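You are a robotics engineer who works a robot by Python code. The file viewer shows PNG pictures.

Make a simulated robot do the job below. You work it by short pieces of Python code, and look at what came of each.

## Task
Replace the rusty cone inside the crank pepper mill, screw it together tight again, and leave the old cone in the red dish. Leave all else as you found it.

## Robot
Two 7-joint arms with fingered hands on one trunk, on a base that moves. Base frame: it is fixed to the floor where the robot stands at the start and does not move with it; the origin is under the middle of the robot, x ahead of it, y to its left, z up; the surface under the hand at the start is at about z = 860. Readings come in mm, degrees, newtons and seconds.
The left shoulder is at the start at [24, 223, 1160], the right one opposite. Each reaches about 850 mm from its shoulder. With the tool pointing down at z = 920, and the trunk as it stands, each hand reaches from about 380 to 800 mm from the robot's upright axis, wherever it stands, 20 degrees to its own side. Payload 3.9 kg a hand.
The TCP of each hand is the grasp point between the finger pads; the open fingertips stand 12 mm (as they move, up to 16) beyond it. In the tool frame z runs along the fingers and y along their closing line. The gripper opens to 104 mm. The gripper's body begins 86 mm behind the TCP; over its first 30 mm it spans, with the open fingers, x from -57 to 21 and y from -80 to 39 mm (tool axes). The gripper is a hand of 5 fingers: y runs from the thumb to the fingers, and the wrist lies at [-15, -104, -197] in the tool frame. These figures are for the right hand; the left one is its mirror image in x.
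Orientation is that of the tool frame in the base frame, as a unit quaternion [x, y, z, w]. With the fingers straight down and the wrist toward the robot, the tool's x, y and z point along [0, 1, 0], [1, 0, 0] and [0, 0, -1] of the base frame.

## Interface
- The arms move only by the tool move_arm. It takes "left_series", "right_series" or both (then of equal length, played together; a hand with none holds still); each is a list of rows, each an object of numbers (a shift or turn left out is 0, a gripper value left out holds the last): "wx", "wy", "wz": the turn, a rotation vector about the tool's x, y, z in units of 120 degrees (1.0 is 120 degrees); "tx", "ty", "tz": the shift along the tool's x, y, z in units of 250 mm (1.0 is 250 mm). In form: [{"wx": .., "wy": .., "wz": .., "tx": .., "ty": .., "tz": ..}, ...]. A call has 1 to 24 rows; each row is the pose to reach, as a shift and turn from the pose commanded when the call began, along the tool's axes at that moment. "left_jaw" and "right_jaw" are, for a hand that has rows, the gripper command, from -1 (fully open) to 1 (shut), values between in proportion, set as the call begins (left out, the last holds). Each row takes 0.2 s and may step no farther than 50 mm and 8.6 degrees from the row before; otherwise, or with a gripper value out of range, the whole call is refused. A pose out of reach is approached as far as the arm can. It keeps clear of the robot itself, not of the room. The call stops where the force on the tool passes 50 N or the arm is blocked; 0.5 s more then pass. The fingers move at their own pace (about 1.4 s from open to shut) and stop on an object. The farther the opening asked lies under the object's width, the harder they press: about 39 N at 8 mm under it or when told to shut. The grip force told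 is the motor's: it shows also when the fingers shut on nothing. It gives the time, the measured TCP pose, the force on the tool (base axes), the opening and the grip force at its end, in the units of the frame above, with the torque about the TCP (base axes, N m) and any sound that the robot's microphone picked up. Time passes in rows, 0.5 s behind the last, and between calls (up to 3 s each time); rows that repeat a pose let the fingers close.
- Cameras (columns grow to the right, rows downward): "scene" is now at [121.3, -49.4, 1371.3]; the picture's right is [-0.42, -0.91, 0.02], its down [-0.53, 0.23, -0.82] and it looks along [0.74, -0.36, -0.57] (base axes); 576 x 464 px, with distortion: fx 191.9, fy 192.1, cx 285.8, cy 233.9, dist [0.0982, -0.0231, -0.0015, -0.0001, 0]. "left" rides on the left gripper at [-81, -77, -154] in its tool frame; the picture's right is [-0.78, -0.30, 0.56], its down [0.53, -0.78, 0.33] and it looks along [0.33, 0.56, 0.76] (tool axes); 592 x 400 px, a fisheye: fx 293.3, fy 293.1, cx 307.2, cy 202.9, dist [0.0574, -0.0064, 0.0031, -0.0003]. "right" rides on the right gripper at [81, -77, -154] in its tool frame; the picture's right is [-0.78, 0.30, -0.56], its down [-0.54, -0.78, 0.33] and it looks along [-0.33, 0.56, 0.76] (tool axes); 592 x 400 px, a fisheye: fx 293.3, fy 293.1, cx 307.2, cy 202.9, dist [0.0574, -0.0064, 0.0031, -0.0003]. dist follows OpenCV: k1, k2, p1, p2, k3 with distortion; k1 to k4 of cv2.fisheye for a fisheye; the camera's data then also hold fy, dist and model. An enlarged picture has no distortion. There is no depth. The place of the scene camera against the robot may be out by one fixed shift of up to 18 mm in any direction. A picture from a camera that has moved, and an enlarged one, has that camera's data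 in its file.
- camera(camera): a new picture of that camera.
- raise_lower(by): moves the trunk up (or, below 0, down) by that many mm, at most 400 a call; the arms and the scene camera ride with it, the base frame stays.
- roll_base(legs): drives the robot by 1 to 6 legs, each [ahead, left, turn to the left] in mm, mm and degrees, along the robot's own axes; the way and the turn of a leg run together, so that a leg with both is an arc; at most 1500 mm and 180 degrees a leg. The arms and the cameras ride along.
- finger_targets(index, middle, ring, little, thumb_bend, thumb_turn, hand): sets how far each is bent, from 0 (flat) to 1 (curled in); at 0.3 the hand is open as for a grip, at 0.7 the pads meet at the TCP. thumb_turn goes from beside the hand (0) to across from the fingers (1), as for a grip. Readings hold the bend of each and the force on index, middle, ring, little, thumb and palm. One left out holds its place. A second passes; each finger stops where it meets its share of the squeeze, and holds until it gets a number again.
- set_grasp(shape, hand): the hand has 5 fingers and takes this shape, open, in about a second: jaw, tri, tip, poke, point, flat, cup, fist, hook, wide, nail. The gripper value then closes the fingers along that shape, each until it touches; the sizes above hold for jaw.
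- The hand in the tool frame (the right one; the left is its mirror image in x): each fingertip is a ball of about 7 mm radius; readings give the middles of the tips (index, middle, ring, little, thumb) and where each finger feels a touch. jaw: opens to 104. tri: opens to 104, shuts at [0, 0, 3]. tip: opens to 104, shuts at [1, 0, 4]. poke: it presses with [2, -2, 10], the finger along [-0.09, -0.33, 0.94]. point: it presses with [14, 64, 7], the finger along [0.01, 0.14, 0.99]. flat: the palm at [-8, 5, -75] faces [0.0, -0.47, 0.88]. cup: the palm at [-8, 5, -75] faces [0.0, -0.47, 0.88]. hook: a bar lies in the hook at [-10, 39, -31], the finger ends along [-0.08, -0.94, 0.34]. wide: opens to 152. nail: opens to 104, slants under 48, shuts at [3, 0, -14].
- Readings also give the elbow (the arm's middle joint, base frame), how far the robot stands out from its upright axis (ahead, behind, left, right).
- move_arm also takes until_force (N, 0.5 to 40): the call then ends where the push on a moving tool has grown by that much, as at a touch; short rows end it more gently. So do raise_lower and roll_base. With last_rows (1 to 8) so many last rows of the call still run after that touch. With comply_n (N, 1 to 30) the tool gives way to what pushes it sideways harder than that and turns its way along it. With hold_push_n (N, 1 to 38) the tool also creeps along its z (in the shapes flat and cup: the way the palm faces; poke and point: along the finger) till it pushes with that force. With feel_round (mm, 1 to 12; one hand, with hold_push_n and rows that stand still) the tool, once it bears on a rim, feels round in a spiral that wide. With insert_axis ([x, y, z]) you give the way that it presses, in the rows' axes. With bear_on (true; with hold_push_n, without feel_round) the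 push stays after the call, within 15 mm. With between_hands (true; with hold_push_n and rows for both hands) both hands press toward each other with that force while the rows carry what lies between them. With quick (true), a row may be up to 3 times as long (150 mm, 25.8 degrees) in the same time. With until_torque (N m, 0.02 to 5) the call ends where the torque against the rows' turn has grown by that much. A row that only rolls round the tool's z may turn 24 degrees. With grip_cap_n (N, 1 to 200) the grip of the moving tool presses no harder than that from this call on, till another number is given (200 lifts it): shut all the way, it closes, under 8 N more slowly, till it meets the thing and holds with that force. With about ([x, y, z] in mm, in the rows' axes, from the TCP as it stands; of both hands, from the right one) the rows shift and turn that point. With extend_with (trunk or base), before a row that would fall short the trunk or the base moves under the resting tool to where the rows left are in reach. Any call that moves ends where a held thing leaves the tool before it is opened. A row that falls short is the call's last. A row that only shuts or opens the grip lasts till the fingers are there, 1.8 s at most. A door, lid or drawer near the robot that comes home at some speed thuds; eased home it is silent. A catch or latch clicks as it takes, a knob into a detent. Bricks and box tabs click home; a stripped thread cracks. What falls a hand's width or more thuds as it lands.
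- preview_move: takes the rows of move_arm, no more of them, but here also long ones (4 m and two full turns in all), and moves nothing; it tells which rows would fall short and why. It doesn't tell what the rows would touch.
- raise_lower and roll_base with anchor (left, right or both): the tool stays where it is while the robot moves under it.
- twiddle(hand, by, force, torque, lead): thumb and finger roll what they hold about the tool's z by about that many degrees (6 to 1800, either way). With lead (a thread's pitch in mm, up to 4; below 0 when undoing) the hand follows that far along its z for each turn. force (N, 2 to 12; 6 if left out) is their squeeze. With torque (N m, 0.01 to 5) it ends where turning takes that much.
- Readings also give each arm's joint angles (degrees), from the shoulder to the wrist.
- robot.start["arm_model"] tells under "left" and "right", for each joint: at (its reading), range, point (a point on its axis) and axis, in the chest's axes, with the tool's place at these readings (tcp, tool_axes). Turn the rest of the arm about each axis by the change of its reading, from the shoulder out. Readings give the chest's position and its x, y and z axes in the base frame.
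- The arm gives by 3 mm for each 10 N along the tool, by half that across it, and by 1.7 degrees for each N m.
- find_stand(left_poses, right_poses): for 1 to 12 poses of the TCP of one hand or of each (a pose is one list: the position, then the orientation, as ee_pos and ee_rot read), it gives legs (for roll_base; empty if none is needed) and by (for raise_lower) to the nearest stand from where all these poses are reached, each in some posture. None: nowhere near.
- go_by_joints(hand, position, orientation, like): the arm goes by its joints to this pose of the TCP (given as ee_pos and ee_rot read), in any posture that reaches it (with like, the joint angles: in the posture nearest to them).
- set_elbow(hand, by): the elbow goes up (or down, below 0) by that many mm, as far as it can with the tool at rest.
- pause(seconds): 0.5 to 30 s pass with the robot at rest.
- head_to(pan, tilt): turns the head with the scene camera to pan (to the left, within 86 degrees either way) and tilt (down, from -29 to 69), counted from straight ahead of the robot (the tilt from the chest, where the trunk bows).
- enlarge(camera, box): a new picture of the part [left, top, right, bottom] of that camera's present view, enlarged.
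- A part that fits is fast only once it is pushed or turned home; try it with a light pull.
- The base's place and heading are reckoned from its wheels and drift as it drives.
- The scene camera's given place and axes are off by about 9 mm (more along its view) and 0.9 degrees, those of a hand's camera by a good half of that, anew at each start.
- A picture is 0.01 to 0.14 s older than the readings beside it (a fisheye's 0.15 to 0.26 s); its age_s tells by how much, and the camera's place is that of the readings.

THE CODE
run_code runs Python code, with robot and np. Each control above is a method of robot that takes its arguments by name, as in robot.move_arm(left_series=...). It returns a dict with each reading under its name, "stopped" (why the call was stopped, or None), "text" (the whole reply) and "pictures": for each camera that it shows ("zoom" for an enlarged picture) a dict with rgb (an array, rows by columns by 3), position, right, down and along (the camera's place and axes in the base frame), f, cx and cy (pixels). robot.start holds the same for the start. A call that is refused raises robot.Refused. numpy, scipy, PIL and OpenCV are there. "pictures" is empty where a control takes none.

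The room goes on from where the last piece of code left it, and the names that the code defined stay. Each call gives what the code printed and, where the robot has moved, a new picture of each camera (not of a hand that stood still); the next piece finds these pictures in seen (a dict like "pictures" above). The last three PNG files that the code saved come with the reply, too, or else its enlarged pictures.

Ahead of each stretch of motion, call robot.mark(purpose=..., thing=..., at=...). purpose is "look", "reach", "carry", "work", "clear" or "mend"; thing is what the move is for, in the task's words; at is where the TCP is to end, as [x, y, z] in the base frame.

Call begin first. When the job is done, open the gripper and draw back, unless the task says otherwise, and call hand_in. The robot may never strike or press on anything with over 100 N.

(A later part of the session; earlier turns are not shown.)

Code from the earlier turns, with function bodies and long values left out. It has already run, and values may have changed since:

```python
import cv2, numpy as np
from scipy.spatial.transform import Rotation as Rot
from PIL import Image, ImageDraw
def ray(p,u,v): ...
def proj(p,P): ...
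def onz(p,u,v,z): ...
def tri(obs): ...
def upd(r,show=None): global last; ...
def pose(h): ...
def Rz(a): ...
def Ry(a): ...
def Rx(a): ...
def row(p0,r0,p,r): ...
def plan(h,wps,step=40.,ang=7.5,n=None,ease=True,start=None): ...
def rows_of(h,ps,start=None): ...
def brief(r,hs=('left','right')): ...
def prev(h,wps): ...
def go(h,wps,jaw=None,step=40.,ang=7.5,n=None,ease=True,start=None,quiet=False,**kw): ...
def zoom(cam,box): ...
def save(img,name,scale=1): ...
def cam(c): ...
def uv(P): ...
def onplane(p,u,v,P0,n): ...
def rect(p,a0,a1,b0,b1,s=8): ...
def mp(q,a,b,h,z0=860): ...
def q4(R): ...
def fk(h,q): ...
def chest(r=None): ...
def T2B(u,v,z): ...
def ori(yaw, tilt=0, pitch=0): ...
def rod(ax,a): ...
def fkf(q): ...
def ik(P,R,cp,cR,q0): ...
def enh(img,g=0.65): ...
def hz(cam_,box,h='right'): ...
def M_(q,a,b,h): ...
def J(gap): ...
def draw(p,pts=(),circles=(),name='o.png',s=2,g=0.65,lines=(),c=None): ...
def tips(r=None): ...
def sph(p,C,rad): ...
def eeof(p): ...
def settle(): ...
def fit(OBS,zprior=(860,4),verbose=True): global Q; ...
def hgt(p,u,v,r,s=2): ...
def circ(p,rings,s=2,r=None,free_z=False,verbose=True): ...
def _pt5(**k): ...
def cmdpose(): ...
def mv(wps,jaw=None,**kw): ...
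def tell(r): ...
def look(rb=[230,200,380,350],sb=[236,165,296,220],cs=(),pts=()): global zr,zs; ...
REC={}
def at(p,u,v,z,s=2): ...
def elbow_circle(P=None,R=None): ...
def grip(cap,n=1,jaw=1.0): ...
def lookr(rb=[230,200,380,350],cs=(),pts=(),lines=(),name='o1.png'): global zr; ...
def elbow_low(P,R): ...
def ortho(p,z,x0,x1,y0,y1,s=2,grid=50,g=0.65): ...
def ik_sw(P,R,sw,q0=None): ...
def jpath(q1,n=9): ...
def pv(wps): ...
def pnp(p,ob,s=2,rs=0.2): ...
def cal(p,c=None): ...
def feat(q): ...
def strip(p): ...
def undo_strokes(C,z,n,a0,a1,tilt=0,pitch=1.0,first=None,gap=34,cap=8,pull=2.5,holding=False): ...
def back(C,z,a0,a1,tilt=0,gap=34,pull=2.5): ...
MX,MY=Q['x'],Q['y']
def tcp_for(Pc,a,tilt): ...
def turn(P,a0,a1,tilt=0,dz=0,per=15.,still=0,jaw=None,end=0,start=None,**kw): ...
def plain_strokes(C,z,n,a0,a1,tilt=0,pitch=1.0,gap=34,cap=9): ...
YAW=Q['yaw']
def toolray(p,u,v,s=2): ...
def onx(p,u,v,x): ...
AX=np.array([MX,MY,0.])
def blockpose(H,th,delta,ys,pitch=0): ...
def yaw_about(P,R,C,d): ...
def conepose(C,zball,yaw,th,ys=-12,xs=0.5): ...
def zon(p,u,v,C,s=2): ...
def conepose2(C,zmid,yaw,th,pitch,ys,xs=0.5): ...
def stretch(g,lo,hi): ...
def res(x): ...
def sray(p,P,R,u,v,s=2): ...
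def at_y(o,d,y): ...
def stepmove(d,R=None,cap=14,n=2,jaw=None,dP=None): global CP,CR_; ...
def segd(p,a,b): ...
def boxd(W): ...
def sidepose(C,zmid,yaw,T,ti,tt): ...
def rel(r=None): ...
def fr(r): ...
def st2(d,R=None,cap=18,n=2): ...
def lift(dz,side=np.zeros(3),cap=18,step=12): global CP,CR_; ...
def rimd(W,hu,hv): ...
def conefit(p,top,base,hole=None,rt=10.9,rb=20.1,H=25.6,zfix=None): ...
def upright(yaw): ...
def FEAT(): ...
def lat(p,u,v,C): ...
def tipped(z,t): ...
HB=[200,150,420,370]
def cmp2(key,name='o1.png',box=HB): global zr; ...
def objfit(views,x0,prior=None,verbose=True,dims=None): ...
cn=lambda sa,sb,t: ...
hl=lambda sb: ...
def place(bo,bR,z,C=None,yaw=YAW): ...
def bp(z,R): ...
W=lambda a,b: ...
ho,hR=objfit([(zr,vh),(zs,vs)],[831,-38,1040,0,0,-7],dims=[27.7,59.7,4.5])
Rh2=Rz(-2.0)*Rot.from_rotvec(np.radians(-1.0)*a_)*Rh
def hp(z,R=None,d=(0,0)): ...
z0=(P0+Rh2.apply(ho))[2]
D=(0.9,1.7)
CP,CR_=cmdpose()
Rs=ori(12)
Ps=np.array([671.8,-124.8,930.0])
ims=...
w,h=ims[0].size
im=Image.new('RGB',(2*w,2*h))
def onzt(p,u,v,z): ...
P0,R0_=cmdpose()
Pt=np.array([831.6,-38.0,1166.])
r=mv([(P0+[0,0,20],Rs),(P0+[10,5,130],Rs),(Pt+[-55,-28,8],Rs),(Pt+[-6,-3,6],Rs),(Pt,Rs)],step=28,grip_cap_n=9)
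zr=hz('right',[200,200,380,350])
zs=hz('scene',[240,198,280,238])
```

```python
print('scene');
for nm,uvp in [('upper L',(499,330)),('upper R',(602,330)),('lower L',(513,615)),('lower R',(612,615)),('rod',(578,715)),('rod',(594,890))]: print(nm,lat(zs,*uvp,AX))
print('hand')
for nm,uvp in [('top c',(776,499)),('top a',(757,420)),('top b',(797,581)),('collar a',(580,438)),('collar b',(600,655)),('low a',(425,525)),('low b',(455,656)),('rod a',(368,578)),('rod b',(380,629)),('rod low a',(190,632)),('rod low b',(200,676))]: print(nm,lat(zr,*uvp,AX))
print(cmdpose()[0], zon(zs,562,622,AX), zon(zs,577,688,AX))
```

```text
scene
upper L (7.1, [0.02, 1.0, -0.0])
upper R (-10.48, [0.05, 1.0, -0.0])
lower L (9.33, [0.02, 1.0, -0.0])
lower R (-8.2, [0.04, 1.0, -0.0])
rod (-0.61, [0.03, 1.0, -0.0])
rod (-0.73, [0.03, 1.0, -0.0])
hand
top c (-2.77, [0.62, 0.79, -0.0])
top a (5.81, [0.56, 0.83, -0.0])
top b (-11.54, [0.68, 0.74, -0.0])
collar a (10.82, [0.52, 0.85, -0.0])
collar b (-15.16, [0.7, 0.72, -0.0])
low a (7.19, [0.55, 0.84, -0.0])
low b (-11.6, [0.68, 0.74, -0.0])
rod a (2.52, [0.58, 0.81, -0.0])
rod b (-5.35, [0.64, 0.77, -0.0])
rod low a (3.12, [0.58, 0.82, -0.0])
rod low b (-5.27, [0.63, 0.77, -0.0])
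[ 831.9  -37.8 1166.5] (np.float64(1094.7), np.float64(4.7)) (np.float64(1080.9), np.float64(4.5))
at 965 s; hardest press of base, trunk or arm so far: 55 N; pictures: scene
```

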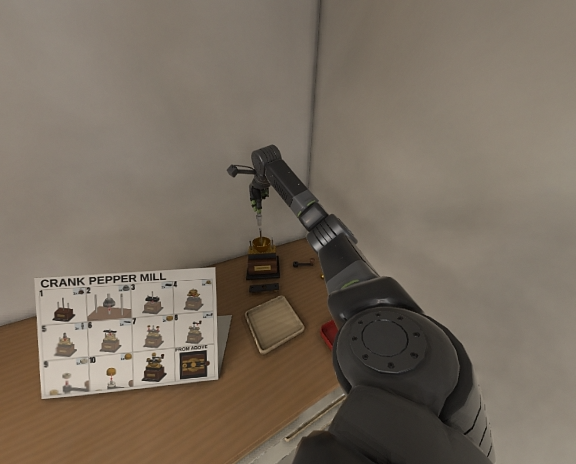

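```python
P0,R0_=cmdpose();R0_=Rs
B=np.array([MX-2.83,MY+1.27,1096.]);so=R0_.inv().apply(B-P0)
Rs2=Rot.align_vectors([[0,0,1]],[[0.047,-0.043,1]])[0]*Rs
def sp(z,d=(0,0),R=None):
    R=R or Rs2;return np.array([MX+d[0],MY+d[1],z])-R.apply(so),R
r=mv([sp(1088)],n=3,ease=False,grip_cap_n=9);fr(r)
zr=hz('right',[200,200,380,350]);draw(zr,[],[],'o1.png')
zs=hz('scene',[240,198,280,238]);draw(zs,[],[],'o3.png',g=0.7)
```

```text
t 966.6 stopped: None
right pos [831.1, -35.7, 1159.3] y [0.977, 0.209, 0.033] z [0.043, -0.04, -0.998] F [-0.8, 0.8, -0.4] T [0.03, 0.01, 0.0] gap 7.6 grip 9.4 ff [1.0, 8.5, 0.0, 0.0, 9.0, 0.1]
   joints [58.5, 63.0, -20.0, 67.9, 40.2, -84.8, 19.7] elbow [498.2, -207.9, 1210.3]
   settled [ 833.2  -36.1 1158.8] elbow uv [ 416. -344. 1210.] tips [8.8, 6.1, 3.5] [0.7, -16.2, 2.8]
    ["right joints allow a turn about the tool's z of: [80.0, -60.0]", 'hardest press of base, trunk or arm so far: 55 N', 'stops so far: 1']
966.6 F [-0.8, 0.8, -0.4] ff [1.0, 8.5, 0.0, 0.0, 9.0, 0.1] tips [8.8 6.1 3.5] [  0.7 -16.2   2.8] bend [0.7, 0.68, 1.0, 1.0, 0.64, 1.0] n [array([-3.2, -6.1, -0.6]), array([ 6. , -1.8,  0.8])]
at 967 s; hardest press of base, trunk or arm so far: 55 N; pictures: scene, right, o1.png, o3.png
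```

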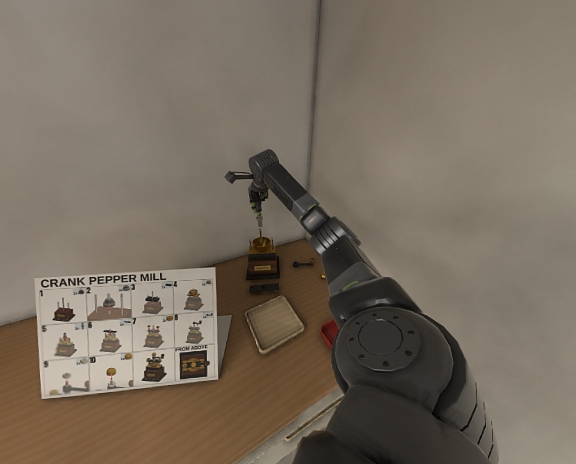

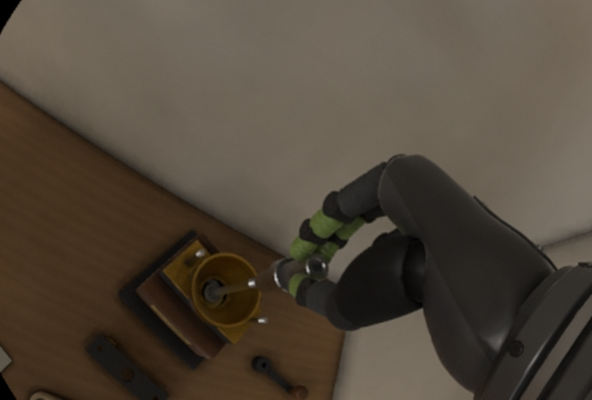

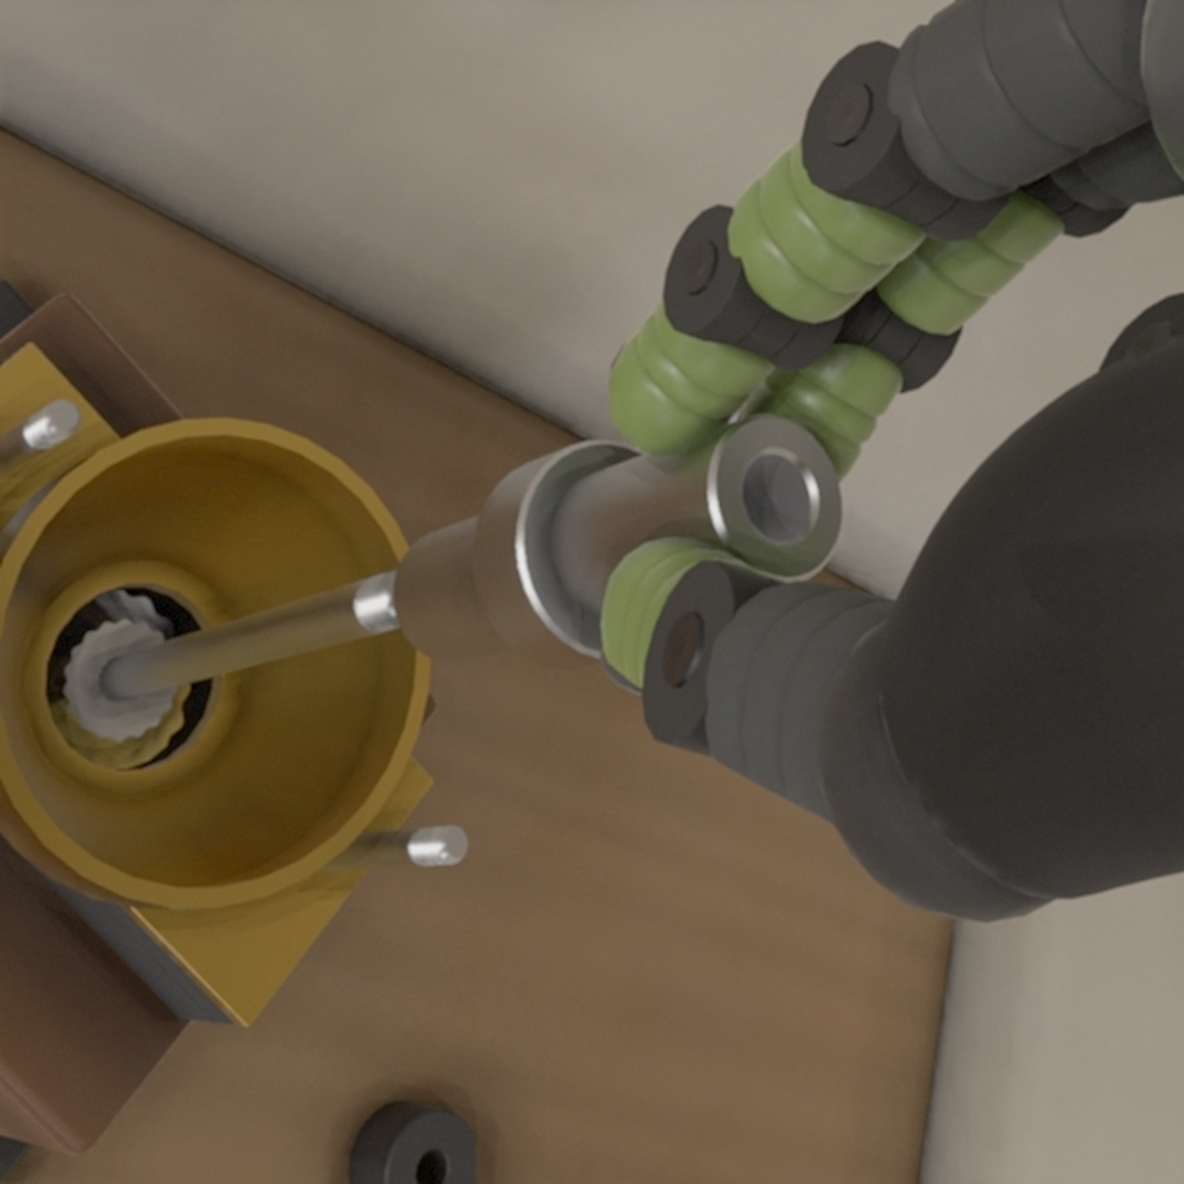

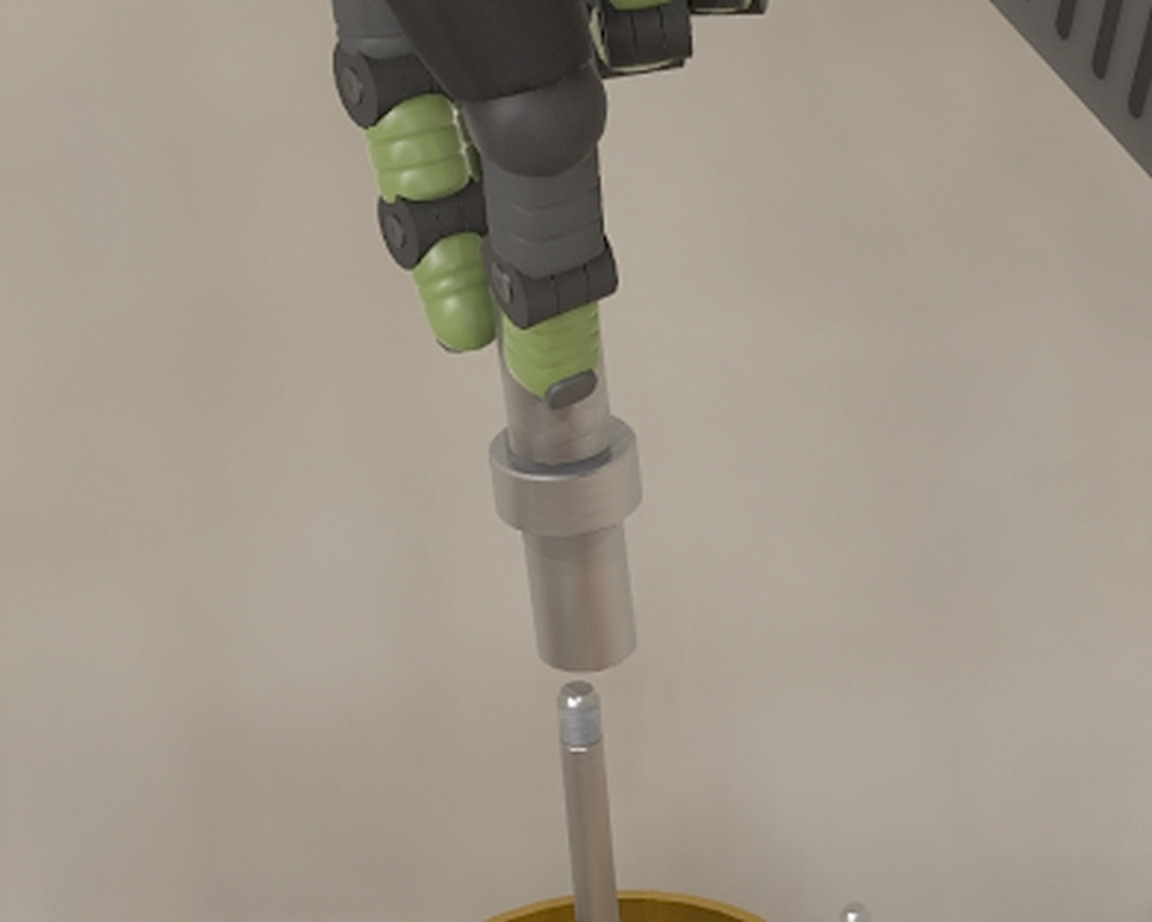

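```python
S={nm:lat(zs,*uvp,AX)[0] for nm,uvp in [('uL',(506,400)),('uR',(608,400)),('lL',(537,645)),('lR',(636,642)),('rod',(579,715))]}
Hn={nm:lat(zr,*uvp,AX) for nm,uvp in [('top',(774,499)),('la',(428,534)),('lb',(462,661)),('ra',(362,583)),('rb',(378,635))]}
n=np.array(Hn['top'][1]);H_={k:v[0] for k,v in Hn.items()};print(S,H_,n)
def solve(s,h): return np.linalg.solve([[0.03,1],[n[0],n[1]]],[s,h])
rod=(H_['ra']+H_['rb'])/2
lo=solve((S['lL']+S['lR'])/2-S['rod'],(H_['la']+H_['lb'])/2-rod)
su=(S['uL']+S['uR'])/2-S['rod'];sl=(S['lL']+S['lR'])/2-S['rod'];st=sl+(su-sl)*75/46
up=solve(st,H_['top']-rod);print('foot',lo,'top',up,'z',zon(zs,587,650,AX))
```

```text
{'uL': 7.26, 'uR': -10.31, 'lL': 5.81, 'lR': -11.86, 'rod': -0.56} {'top': -1.3, 'la': 6.75, 'lb': -10.69, 'ra': 3.08, 'rb': -4.65} [ 0.6  0.8 -0. ]
foot [ 1.2 -2.5] top [-0.8  0. ] z (np.float64(1088.6), np.float64(16.8))
at 967 s; hardest press of base, trunk or arm so far: 55 N; pictures: none, as the robot has not moved
```

```python
P0=sp(1088)[0];B=np.array([MX+1.2,MY-2.5,1088.6]);so=Rs2.inv().apply(B-P0)
Rs2=Rot.from_rotvec(np.radians([0,1.5,0]))*Rs2
r=mv([sp(1086.5)],n=2,ease=False,grip_cap_n=9)
zs=hz('scene',[250,215,270,235]);draw(zs,[],[],'o3.png',g=0.7)
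zr=hz('right',[230,255,290,315]);draw(zr,[],[],'o1.png')
```

```text
t 967.5 stopped: None
right pos [831.9, -34.7, 1155.7] y [0.979, 0.206, 0.01] z [0.018, -0.041, -0.999] F [0.2, 0.1, -1.9] T [0.05, -0.02, -0.01] gap 7.6 grip 8.4 ff [0.8, 8.4, 0.0, 0.0, 9.1, 0.0]
   joints [60.1, 62.0, -20.5, 65.7, 40.1, -85.6, 18.6] elbow [495.1, -202.3, 1213.2]
   settled [ 832.6  -33.4 1156.4] elbow uv [ 414. -338. 1213.] tips [8.8, 6.1, 3.5] [0.7, -16.2, 2.8]
    ["right joints allow a turn about the tool's z of: [80.0, -60.0]", 'hardest press of base, trunk or arm so far: 55 N', 'stops so far: 1']
at 968 s; hardest press of base, trunk or arm so far: 55 N; pictures: scene, o3.png, o1.png
```

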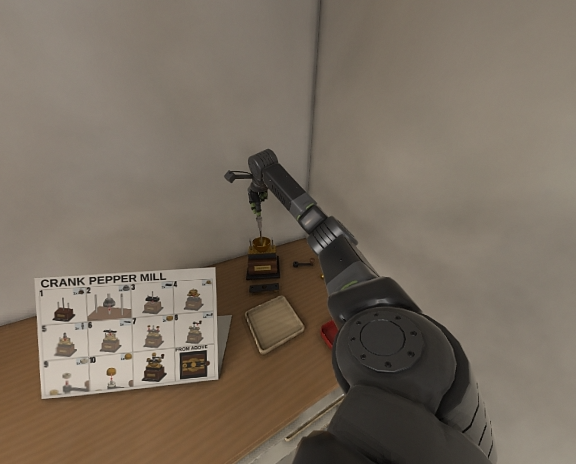

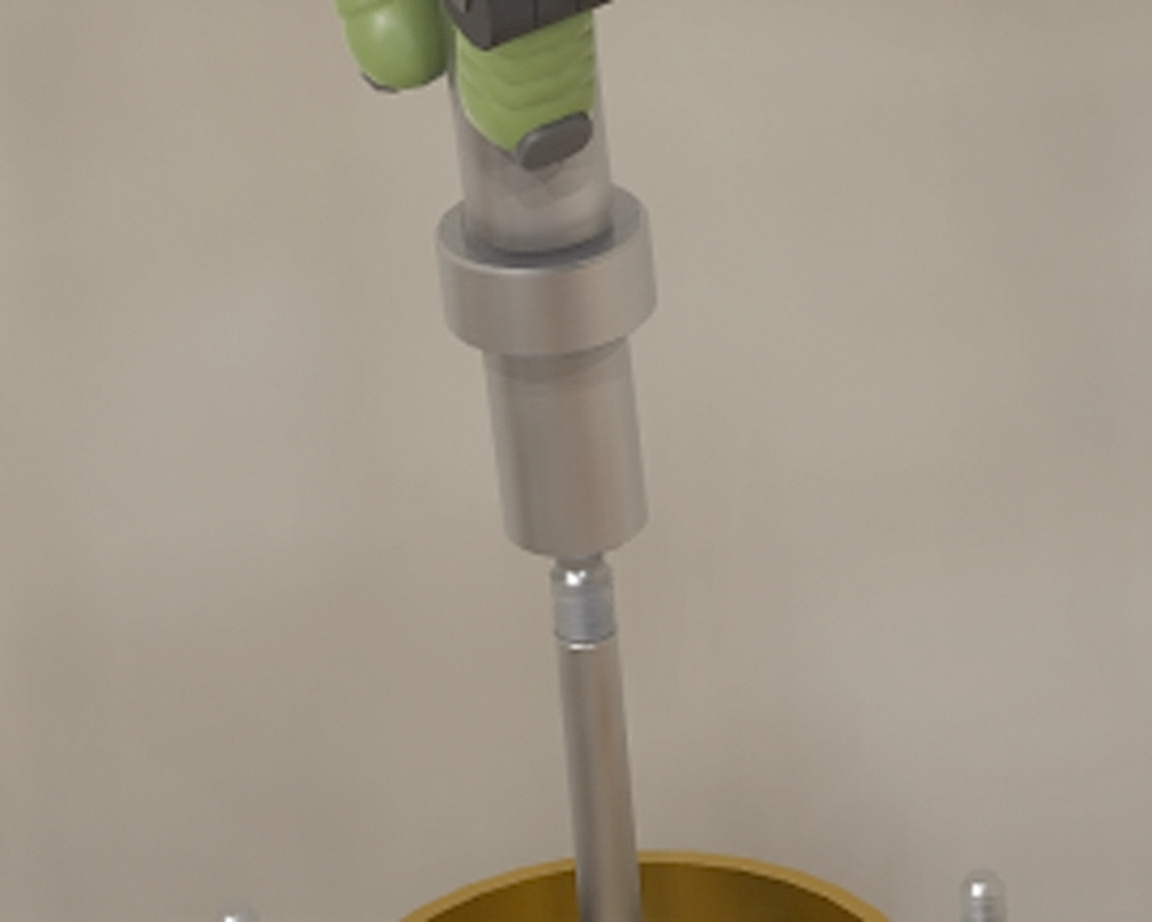

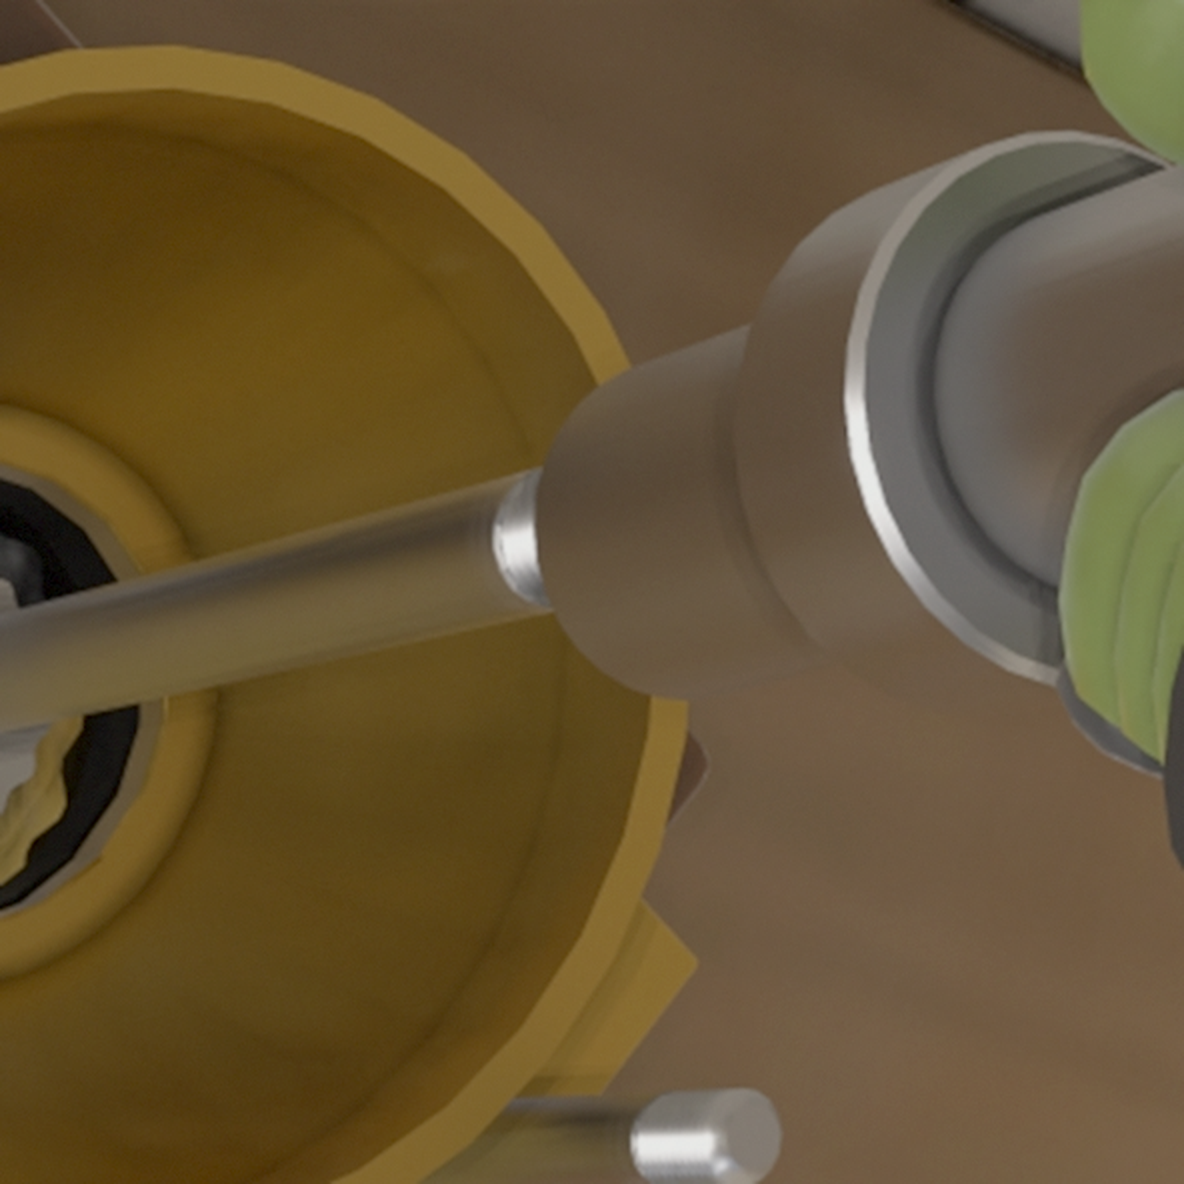

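```python
S={nm:lat(zs,*uvp,AX)[0] for nm,uvp in [('uL',(463,190)),('uR',(609,170)),('lL',(505,522)),('lR',(648,512)),('rod',(584,605))]}
Hn={nm:lat(zr,*uvp,AX) for nm,uvp in [('la',(640,366)),('lb',(720,692)),('ra',(500,479)),('rb',(540,614))]}
H_={k:v[0] for k,v in Hn.items()};n=np.mean([Hn['ra'][1],Hn['rb'][1]],0);print(S,H_,n)
lo=solve((S['lL']+S['lR'])/2-S['rod'],(H_['la']+H_['lb']-H_['ra']-H_['rb'])/2);print('foot',lo,'lean y',((S['uL']+S['uR'])-(S['lL']+S['lR']))/2/44)
if np.linalg.norm(lo)<2:
    D=-0.7*lo
    r=mv([sp(1083,D),sp(1076,D),sp(1062,D+[0,-0.5])],step=2,ease=False,until_force=2.5,grip_cap_n=9);fr(r)
    zs=hz('scene',[245,210,275,240]);draw(zs,[],[],'o3.png',g=0.7)
```

```text
{'uL': 9.48, 'uR': -8.12, 'lL': 8.2, 'lR': -9.49, 'rod': -0.61} {'la': 7.41, 'lb': -10.45, 'ra': 3.54, 'rb': -4.41} [0.6 0.8 0. ]
foot [-1.7  0. ] lean y 0.030113636363636388
t 970.3 stopped: stopped in row 12 (right hand): the force on the tool changed by as much as was asked; the commanded pose now lies on the row's line, as far along as the tool got
right pos [831.3, -34.6, 1138.8] y [0.979, 0.206, 0.01] z [0.018, -0.041, -0.999] F [0.5, -0.3, -1.9] T [0.01, 0.05, 0.0] gap 7.7 grip 8.8 ff [1.0, 8.8, 0.0, 0.0, 9.2, 0.0]
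   joints [57.0, 62.3, -19.9, 66.3, 40.6, -83.6, 19.5] elbow [497.7, -208.0, 1204.3]
   settled [ 832.1  -34.9 1139.2] elbow uv [ 415. -344. 1204.] tips [8.8, 6.1, 3.5] [0.7, -16.2, 2.8]
    ["right joints allow a turn about the tool's z of: [80.0, -60.0]", 'hardest press of base, trunk or arm so far: 55 N', 'stops so far: 1', "stopped in row 12 (right hand): the force on the tool changed by as much as was asked; the commanded pose now lies on the row's line, as far along as the tool got"]
970.3 F [0.5, -0.3, -1.9] ff [1.0, 8.8, 0.0, 0.0, 9.2, 0.0] tips [8.8 6.1 3.5] [  0.7 -16.2   2.8] bend [0.7, 0.68, 1.0, 1.0, 0.64, 1.0] n [array([-2.6, -6.1,  0.1]), array([ 5.9, -1.1,  0.2])]
at 970 s; hardest press of base, trunk or arm so far: 55 N; pictures: scene, right, o3.png
```

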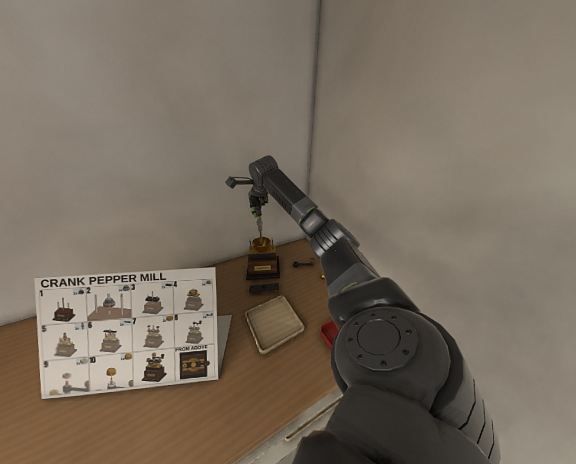

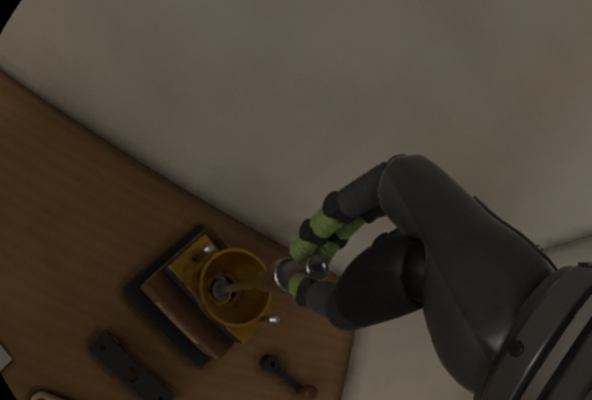

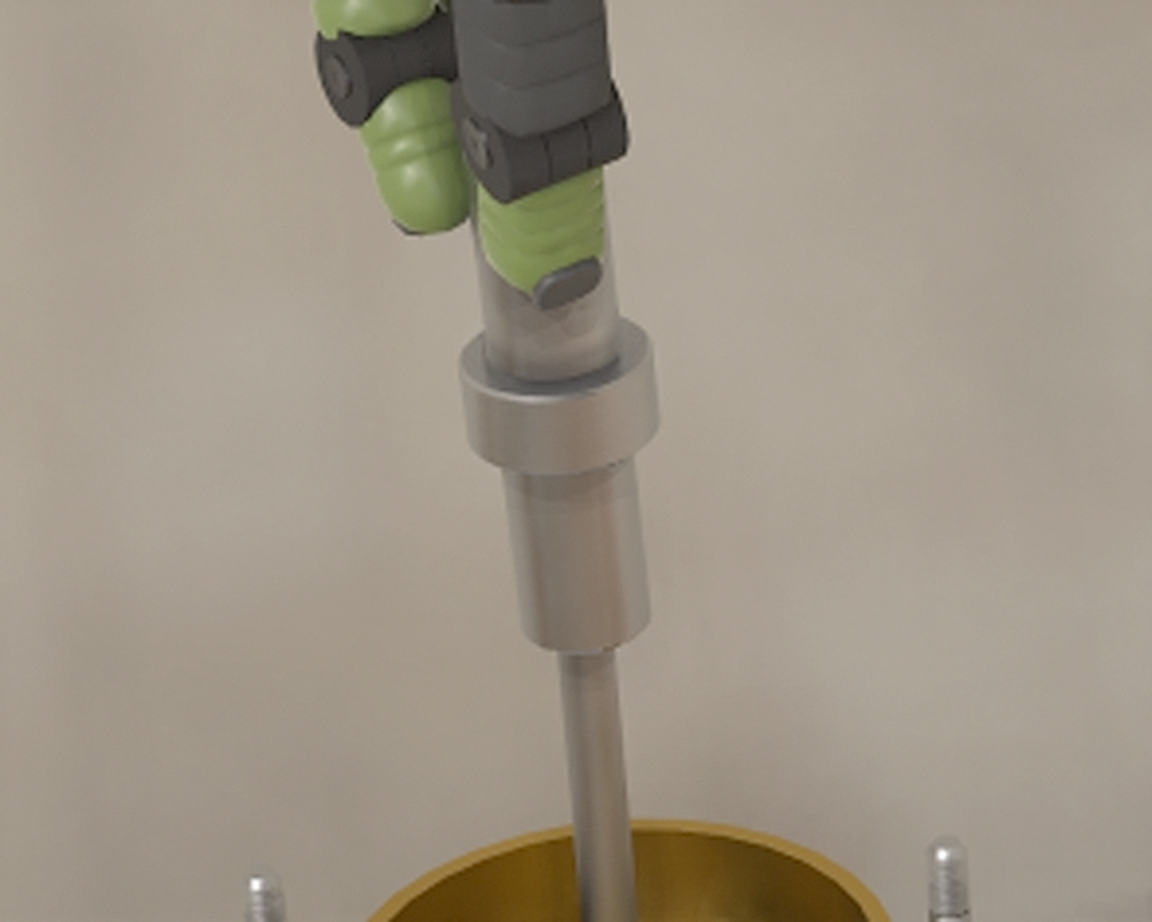

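```python
zr=hz('right',[225,255,285,315]);draw(zr,[],[],'o1.png',g=0.55)
zs=hz('scene',[254,224,268,238]);draw(zs,[],[],'o3.png',g=0.7)
```

```text
at 970 s; hardest press of base, trunk or arm so far: 55 N; pictures: o1.png, o3.png
```

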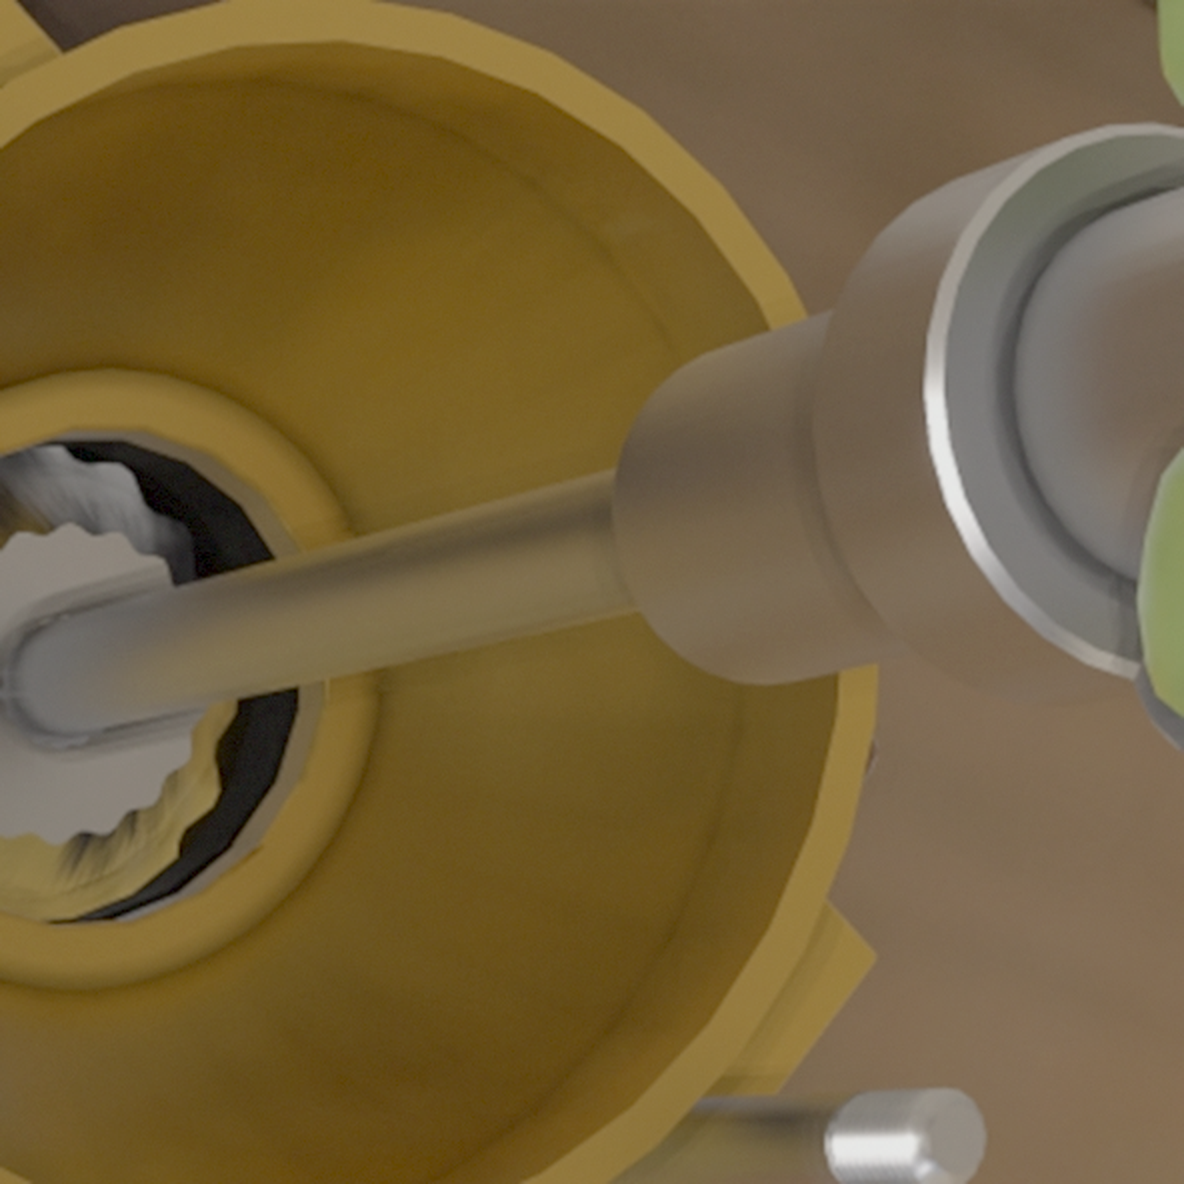

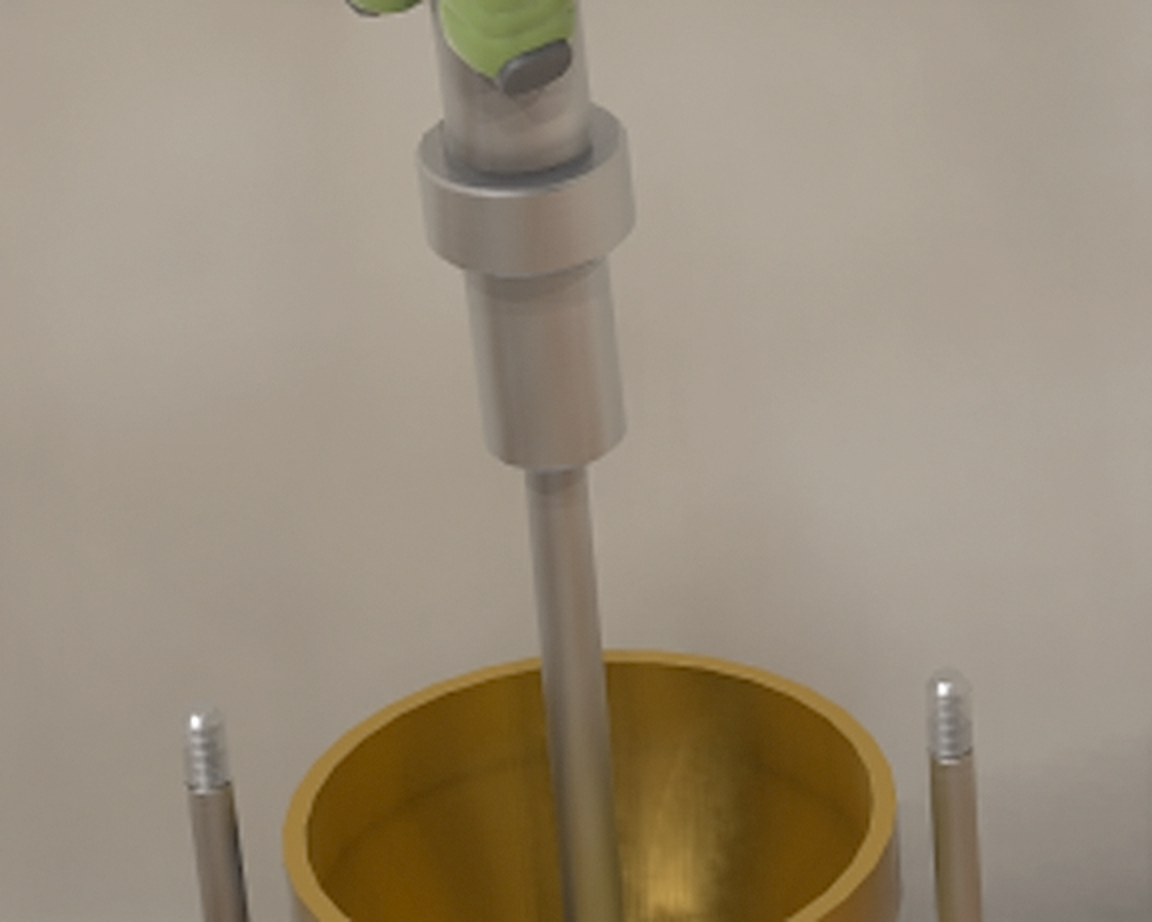

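```python
S={nm:lat(zs,*uvp,AX)[0] for nm,uvp in [('lL',(486,440)),('lR',(626,420)),('rL',(527,490)),('rR',(588,490))]}
Hn={nm:lat(zr,*uvp,AX) for nm,uvp in [('la',(720,351)),('lb',(800,682)),('ra',(590,477)),('rb',(620,616))]}
H_={k:v[0] for k,v in Hn.items()};n=np.mean([Hn['ra'][1],Hn['rb'][1]],0);print(S,H_,n)
lo=solve((S['lL']+S['lR']-S['rL']-S['rR'])/2,(H_['la']+H_['lb']-H_['ra']-H_['rb'])/2);print('foot',lo)
P0,_=cmdpose();B=P0+Rs2.apply(so);print(B)
```

```text
{'lL': 7.72, 'lR': -9.9, 'rL': 3.19, 'rR': -4.43} {'la': 6.59, 'lb': -11.45, 'ra': 1.9, 'rb': -6.08} [0.6 0.8 0. ]
foot [ 0.  -0.5]
[ 832.7  -38.1 1069.3]
at 970 s; hardest press of base, trunk or arm so far: 55 N; pictures: scene
```

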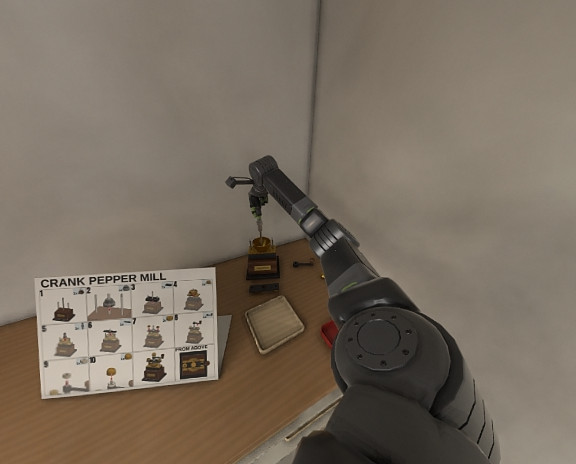

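```python
D=B[:2]-[MX,MY]+[0,0.8]
r=mv([sp(B[2]+1,D),sp(B[2]-8,D)],step=1.8,ease=False,until_force=3.5,grip_cap_n=9);fr(r)
if not r['stopped']:
    r=mv([sp(1025,D+[0,-2.4]),sp(962,D+[-0.3,-2.6])],step=5,ease=False,until_force=4,grip_cap_n=9);fr(r)
zr=hz('right',[200,190,400,370]);draw(zr,[],[],'o1.png',g=0.6)
zs=hz('scene',[238,215,290,263]);draw(zs,[],[],'o3.png',g=0.7)
```

```text
t 972.0 stopped: None
right pos [833.6, -31.2, 1131.6] y [0.979, 0.206, 0.011] z [0.02, -0.039, -0.999] F [-0.2, -0.5, -1.0] T [0.03, -0.02, -0.01] gap 7.7 grip 9.0 ff [0.9, 8.8, 0.1, 0.1, 9.3, 0.1]
   joints [56.0, 62.1, -19.8, 66.3, 40.6, -82.8, 20.0] elbow [495.0, -207.0, 1206.0]
   settled [ 833.7  -31.5 1131.8] elbow uv [ 413. -343. 1206.] tips [8.8, 6.1, 3.5] [0.7, -16.2, 2.8]
    ["right joints allow a turn about the tool's z of: [80.0, -60.0]", 'hardest press of base, trunk or arm so far: 55 N', 'stops so far: 1']
972.0 F [-0.2, -0.5, -1.0] ff [0.9, 8.8, 0.1, 0.1, 9.3, 0.1] tips [8.8 6.1 3.5] [  0.7 -16.2   2.8] bend [0.7, 0.68, 1.0, 1.0, 0.64, 1.0] n [array([-2.9, -6.3, -0.8]), array([ 5.5, -1.2,  0.7])]
t 976.8 stopped: stopped in row 20 (right hand): the force on the tool changed by as much as was asked; the commanded pose now lies on the row's line, as far along as the tool got
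right pos [833.2, -34.4, 1036.3] y [0.979, 0.206, 0.011] z [0.02, -0.039, -0.999] F [0.4, -1.6, 0.4] T [0.0, -0.01, 0.02] gap 7.8 grip 9.2 ff [1.0, 9.4, 0.1, 0.0, 9.2, 0.0]
   joints [40.9, 61.8, -17.3, 66.9, 41.6, -71.1, 24.3] elbow [481.4, -224.3, 1169.1]
   settled [ 833.4  -33.7 1037.3] elbow uv [ 395. -355. 1169.] tips [8.8, 6.1, 3.5] [0.7, -16.2, 2.8]
    ["right joints allow a turn about the tool's z of: [80.0, -60.0]", 'hardest press of base, trunk or arm so far: 55 N', 'stops so far: 1', "stopped in row 20 (right hand): the force on the tool changed by as much as was asked; the commanded pose now lies on the row's line, as far along as the tool got"]
976.8 F [0.4, -1.6, 0.4] ff [1.0, 9.4, 0.1, 0.0, 9.2, 0.0] tips [8.8 6.1 3.5] [  0.7 -16.2   2.8] bend [0.7, 0.68, 1.0, 1.0, 0.64, 1.0] n [array([-3.1, -6. , -0.5]), array([ 5.2, -1.4, -0.4])]
at 977 s; hardest press of base, trunk or arm so far: 55 N; pictures: scene, right, o1.png, o3.png
```

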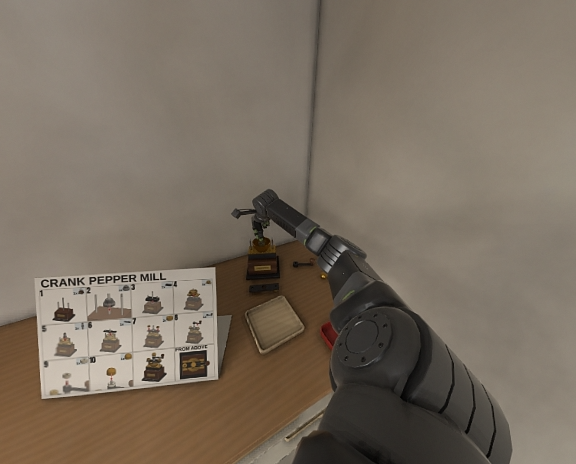

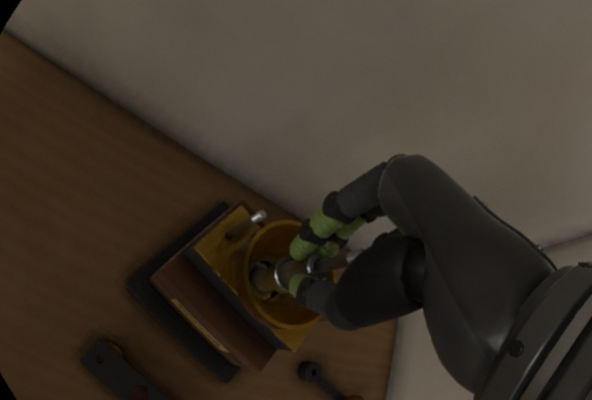

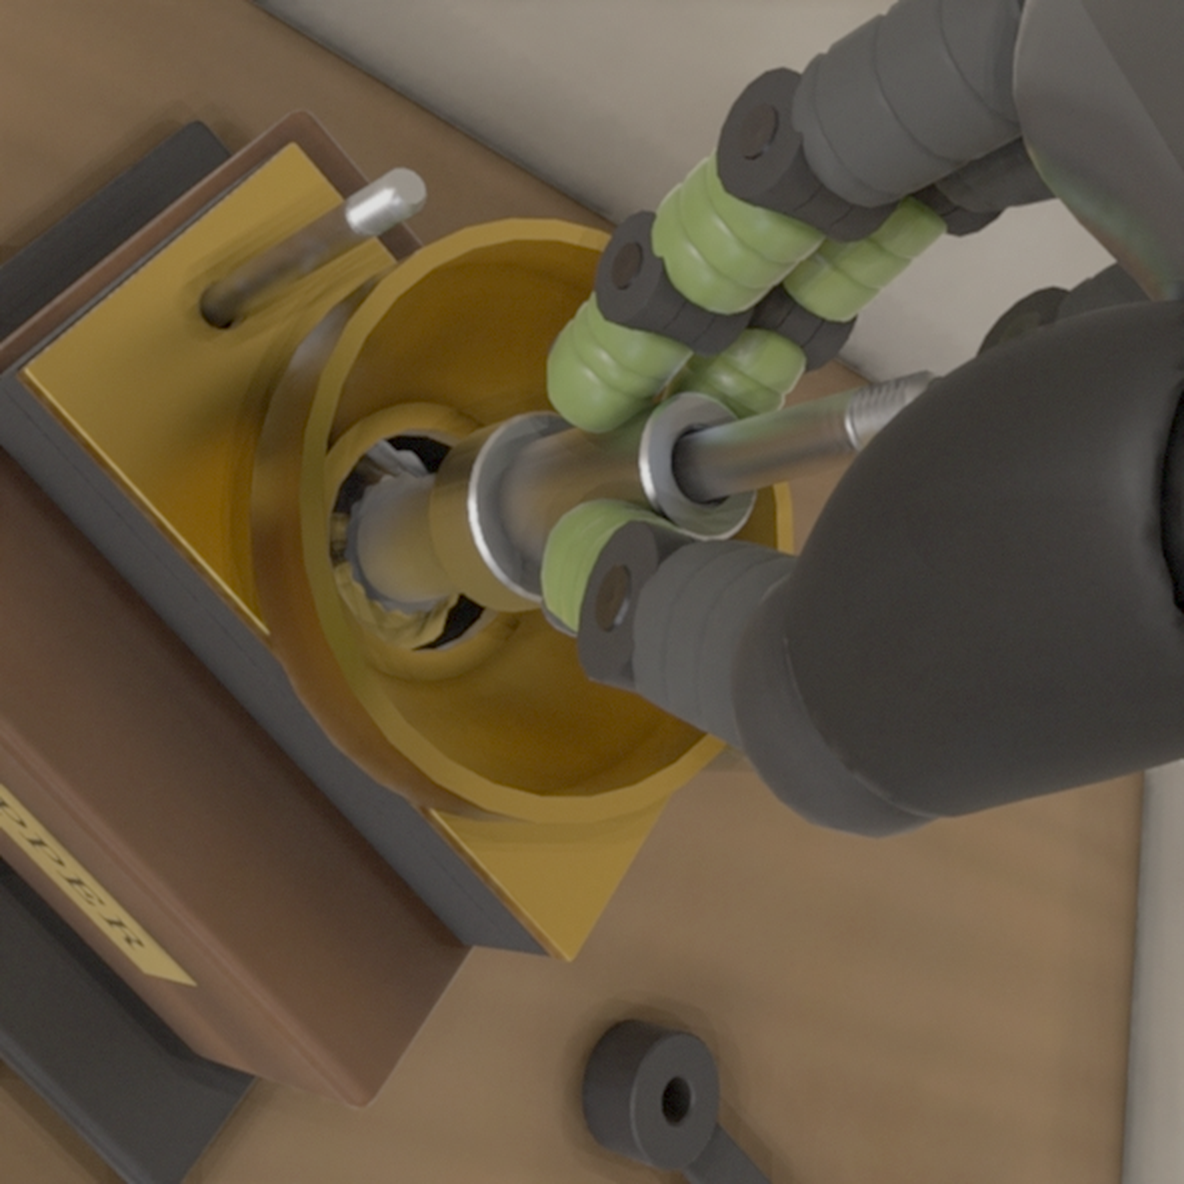

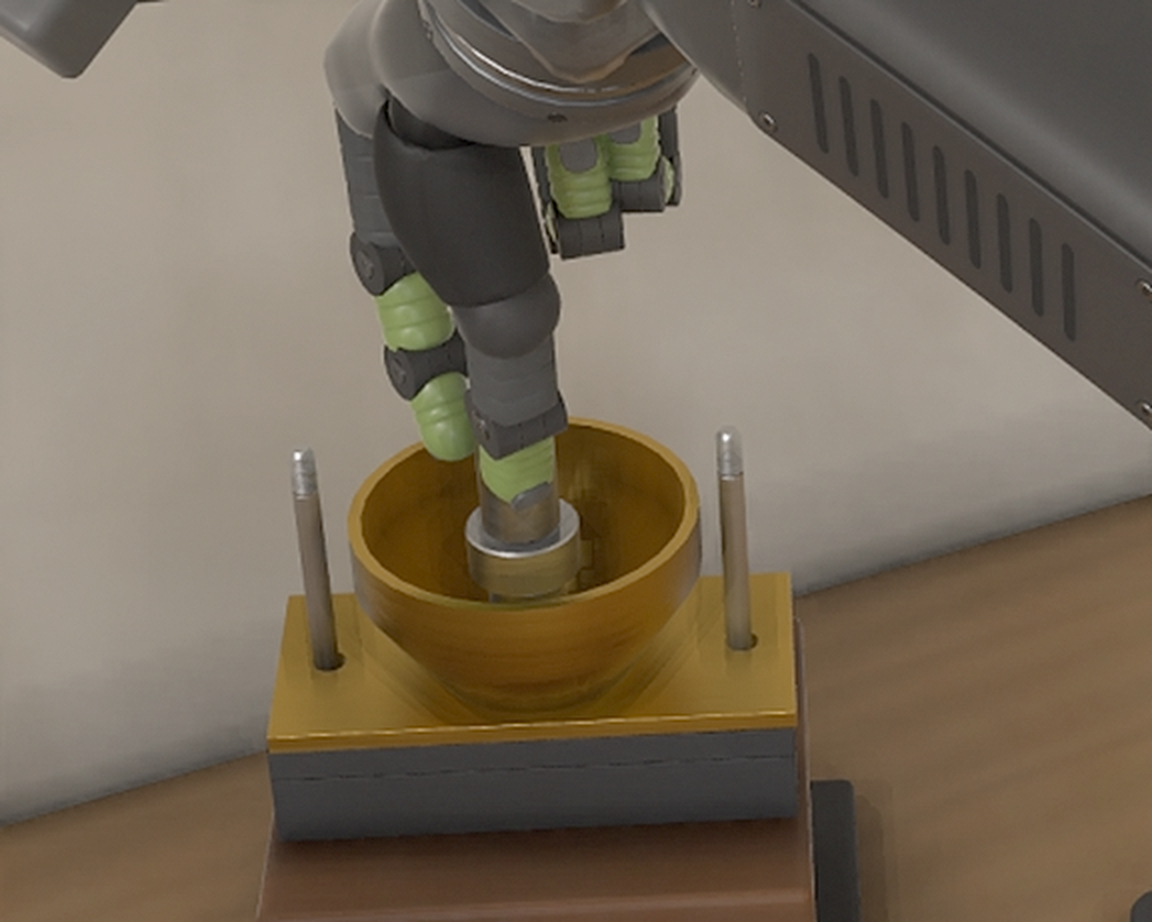

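```python
robot.mark(purpose="clear", thing="sleeve", at=[825,-38,1105])
CP,CR_=cmdpose()
r,F=stepmove([0,-0.5,0],cap=9,n=3,jaw=J(42))
Rg_=ori(YAW);Pg_=np.array([692.0,-29.7,884.8])
robot.mark(purpose="reach", thing="bridge", at=list(map(float,np.round(Pg_))))
r=mv([(CP+[0,0,66],CR_),(np.array([780,-38,1104.]),ori(3)),(np.array([715,-34,1030.]),Rg_),(Pg_+[0,0,45],Rg_),(Pg_,Rg_)],step=35,grip_cap_n=200)
zs=hz('scene',[238,215,290,263]);draw(zs,[],[],'o3.png',g=0.7)
BB=[180,150,420,390]
zr=hz('right',BB);print(round(zr['f']))
ims=[Image.fromarray(enh(x['rgb'],0.55)) for x in (REC['bridge_on']['z'],REC['bridge_hover']['z'],REC['bridge_open']['z'],zr)]
w,h=ims[0].size;im=Image.new('RGB',(2*w,2*h))
for i,x in enumerate(ims): im.paste(x,((i%2)*w,(i//2)*h))
im.save('o1.png')
```

```text
cz 1034.8 z 1033.9 F [ 0.7  0.  -0.4] T [0.04, -0.01, -0.02] ff 0.0 0.0 gap 42.3 tips [9.1, 27.6, 4.7] [0.1, -29.1, 3.1] dn None None 
t 981.3 stopped: None
right pos [690.0, -28.8, 883.6] y [0.993, -0.121, -0.003] z [-0.003, 0.003, -1.0] F [0.4, -0.1, -0.3] T [-0.04, 0.0, -0.02] gap 42.3 grip 0.0 ff [0.0, 0.0, 0.1, 0.0, 0.0, 0.1]
   joints [5.4, 60.7, -13.8, 95.5, 24.8, -73.7, 74.4] elbow [422.8, -286.8, 1115.7]
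   settled [692.6 -29.3 884.7] elbow uv [ 320. -398. 1116.] tips [9.1, 27.6, 4.7] [0.1, -29.1, 3.1]
    ["right joints allow a turn about the tool's z of: [130.0, -50.0]", 'hardest press of base, trunk or arm so far: 55 N', 'stops so far: 1']
605
at 981 s; hardest press of base, trunk or arm so far: 55 N; pictures: scene, right, o3.png, o1.png
```

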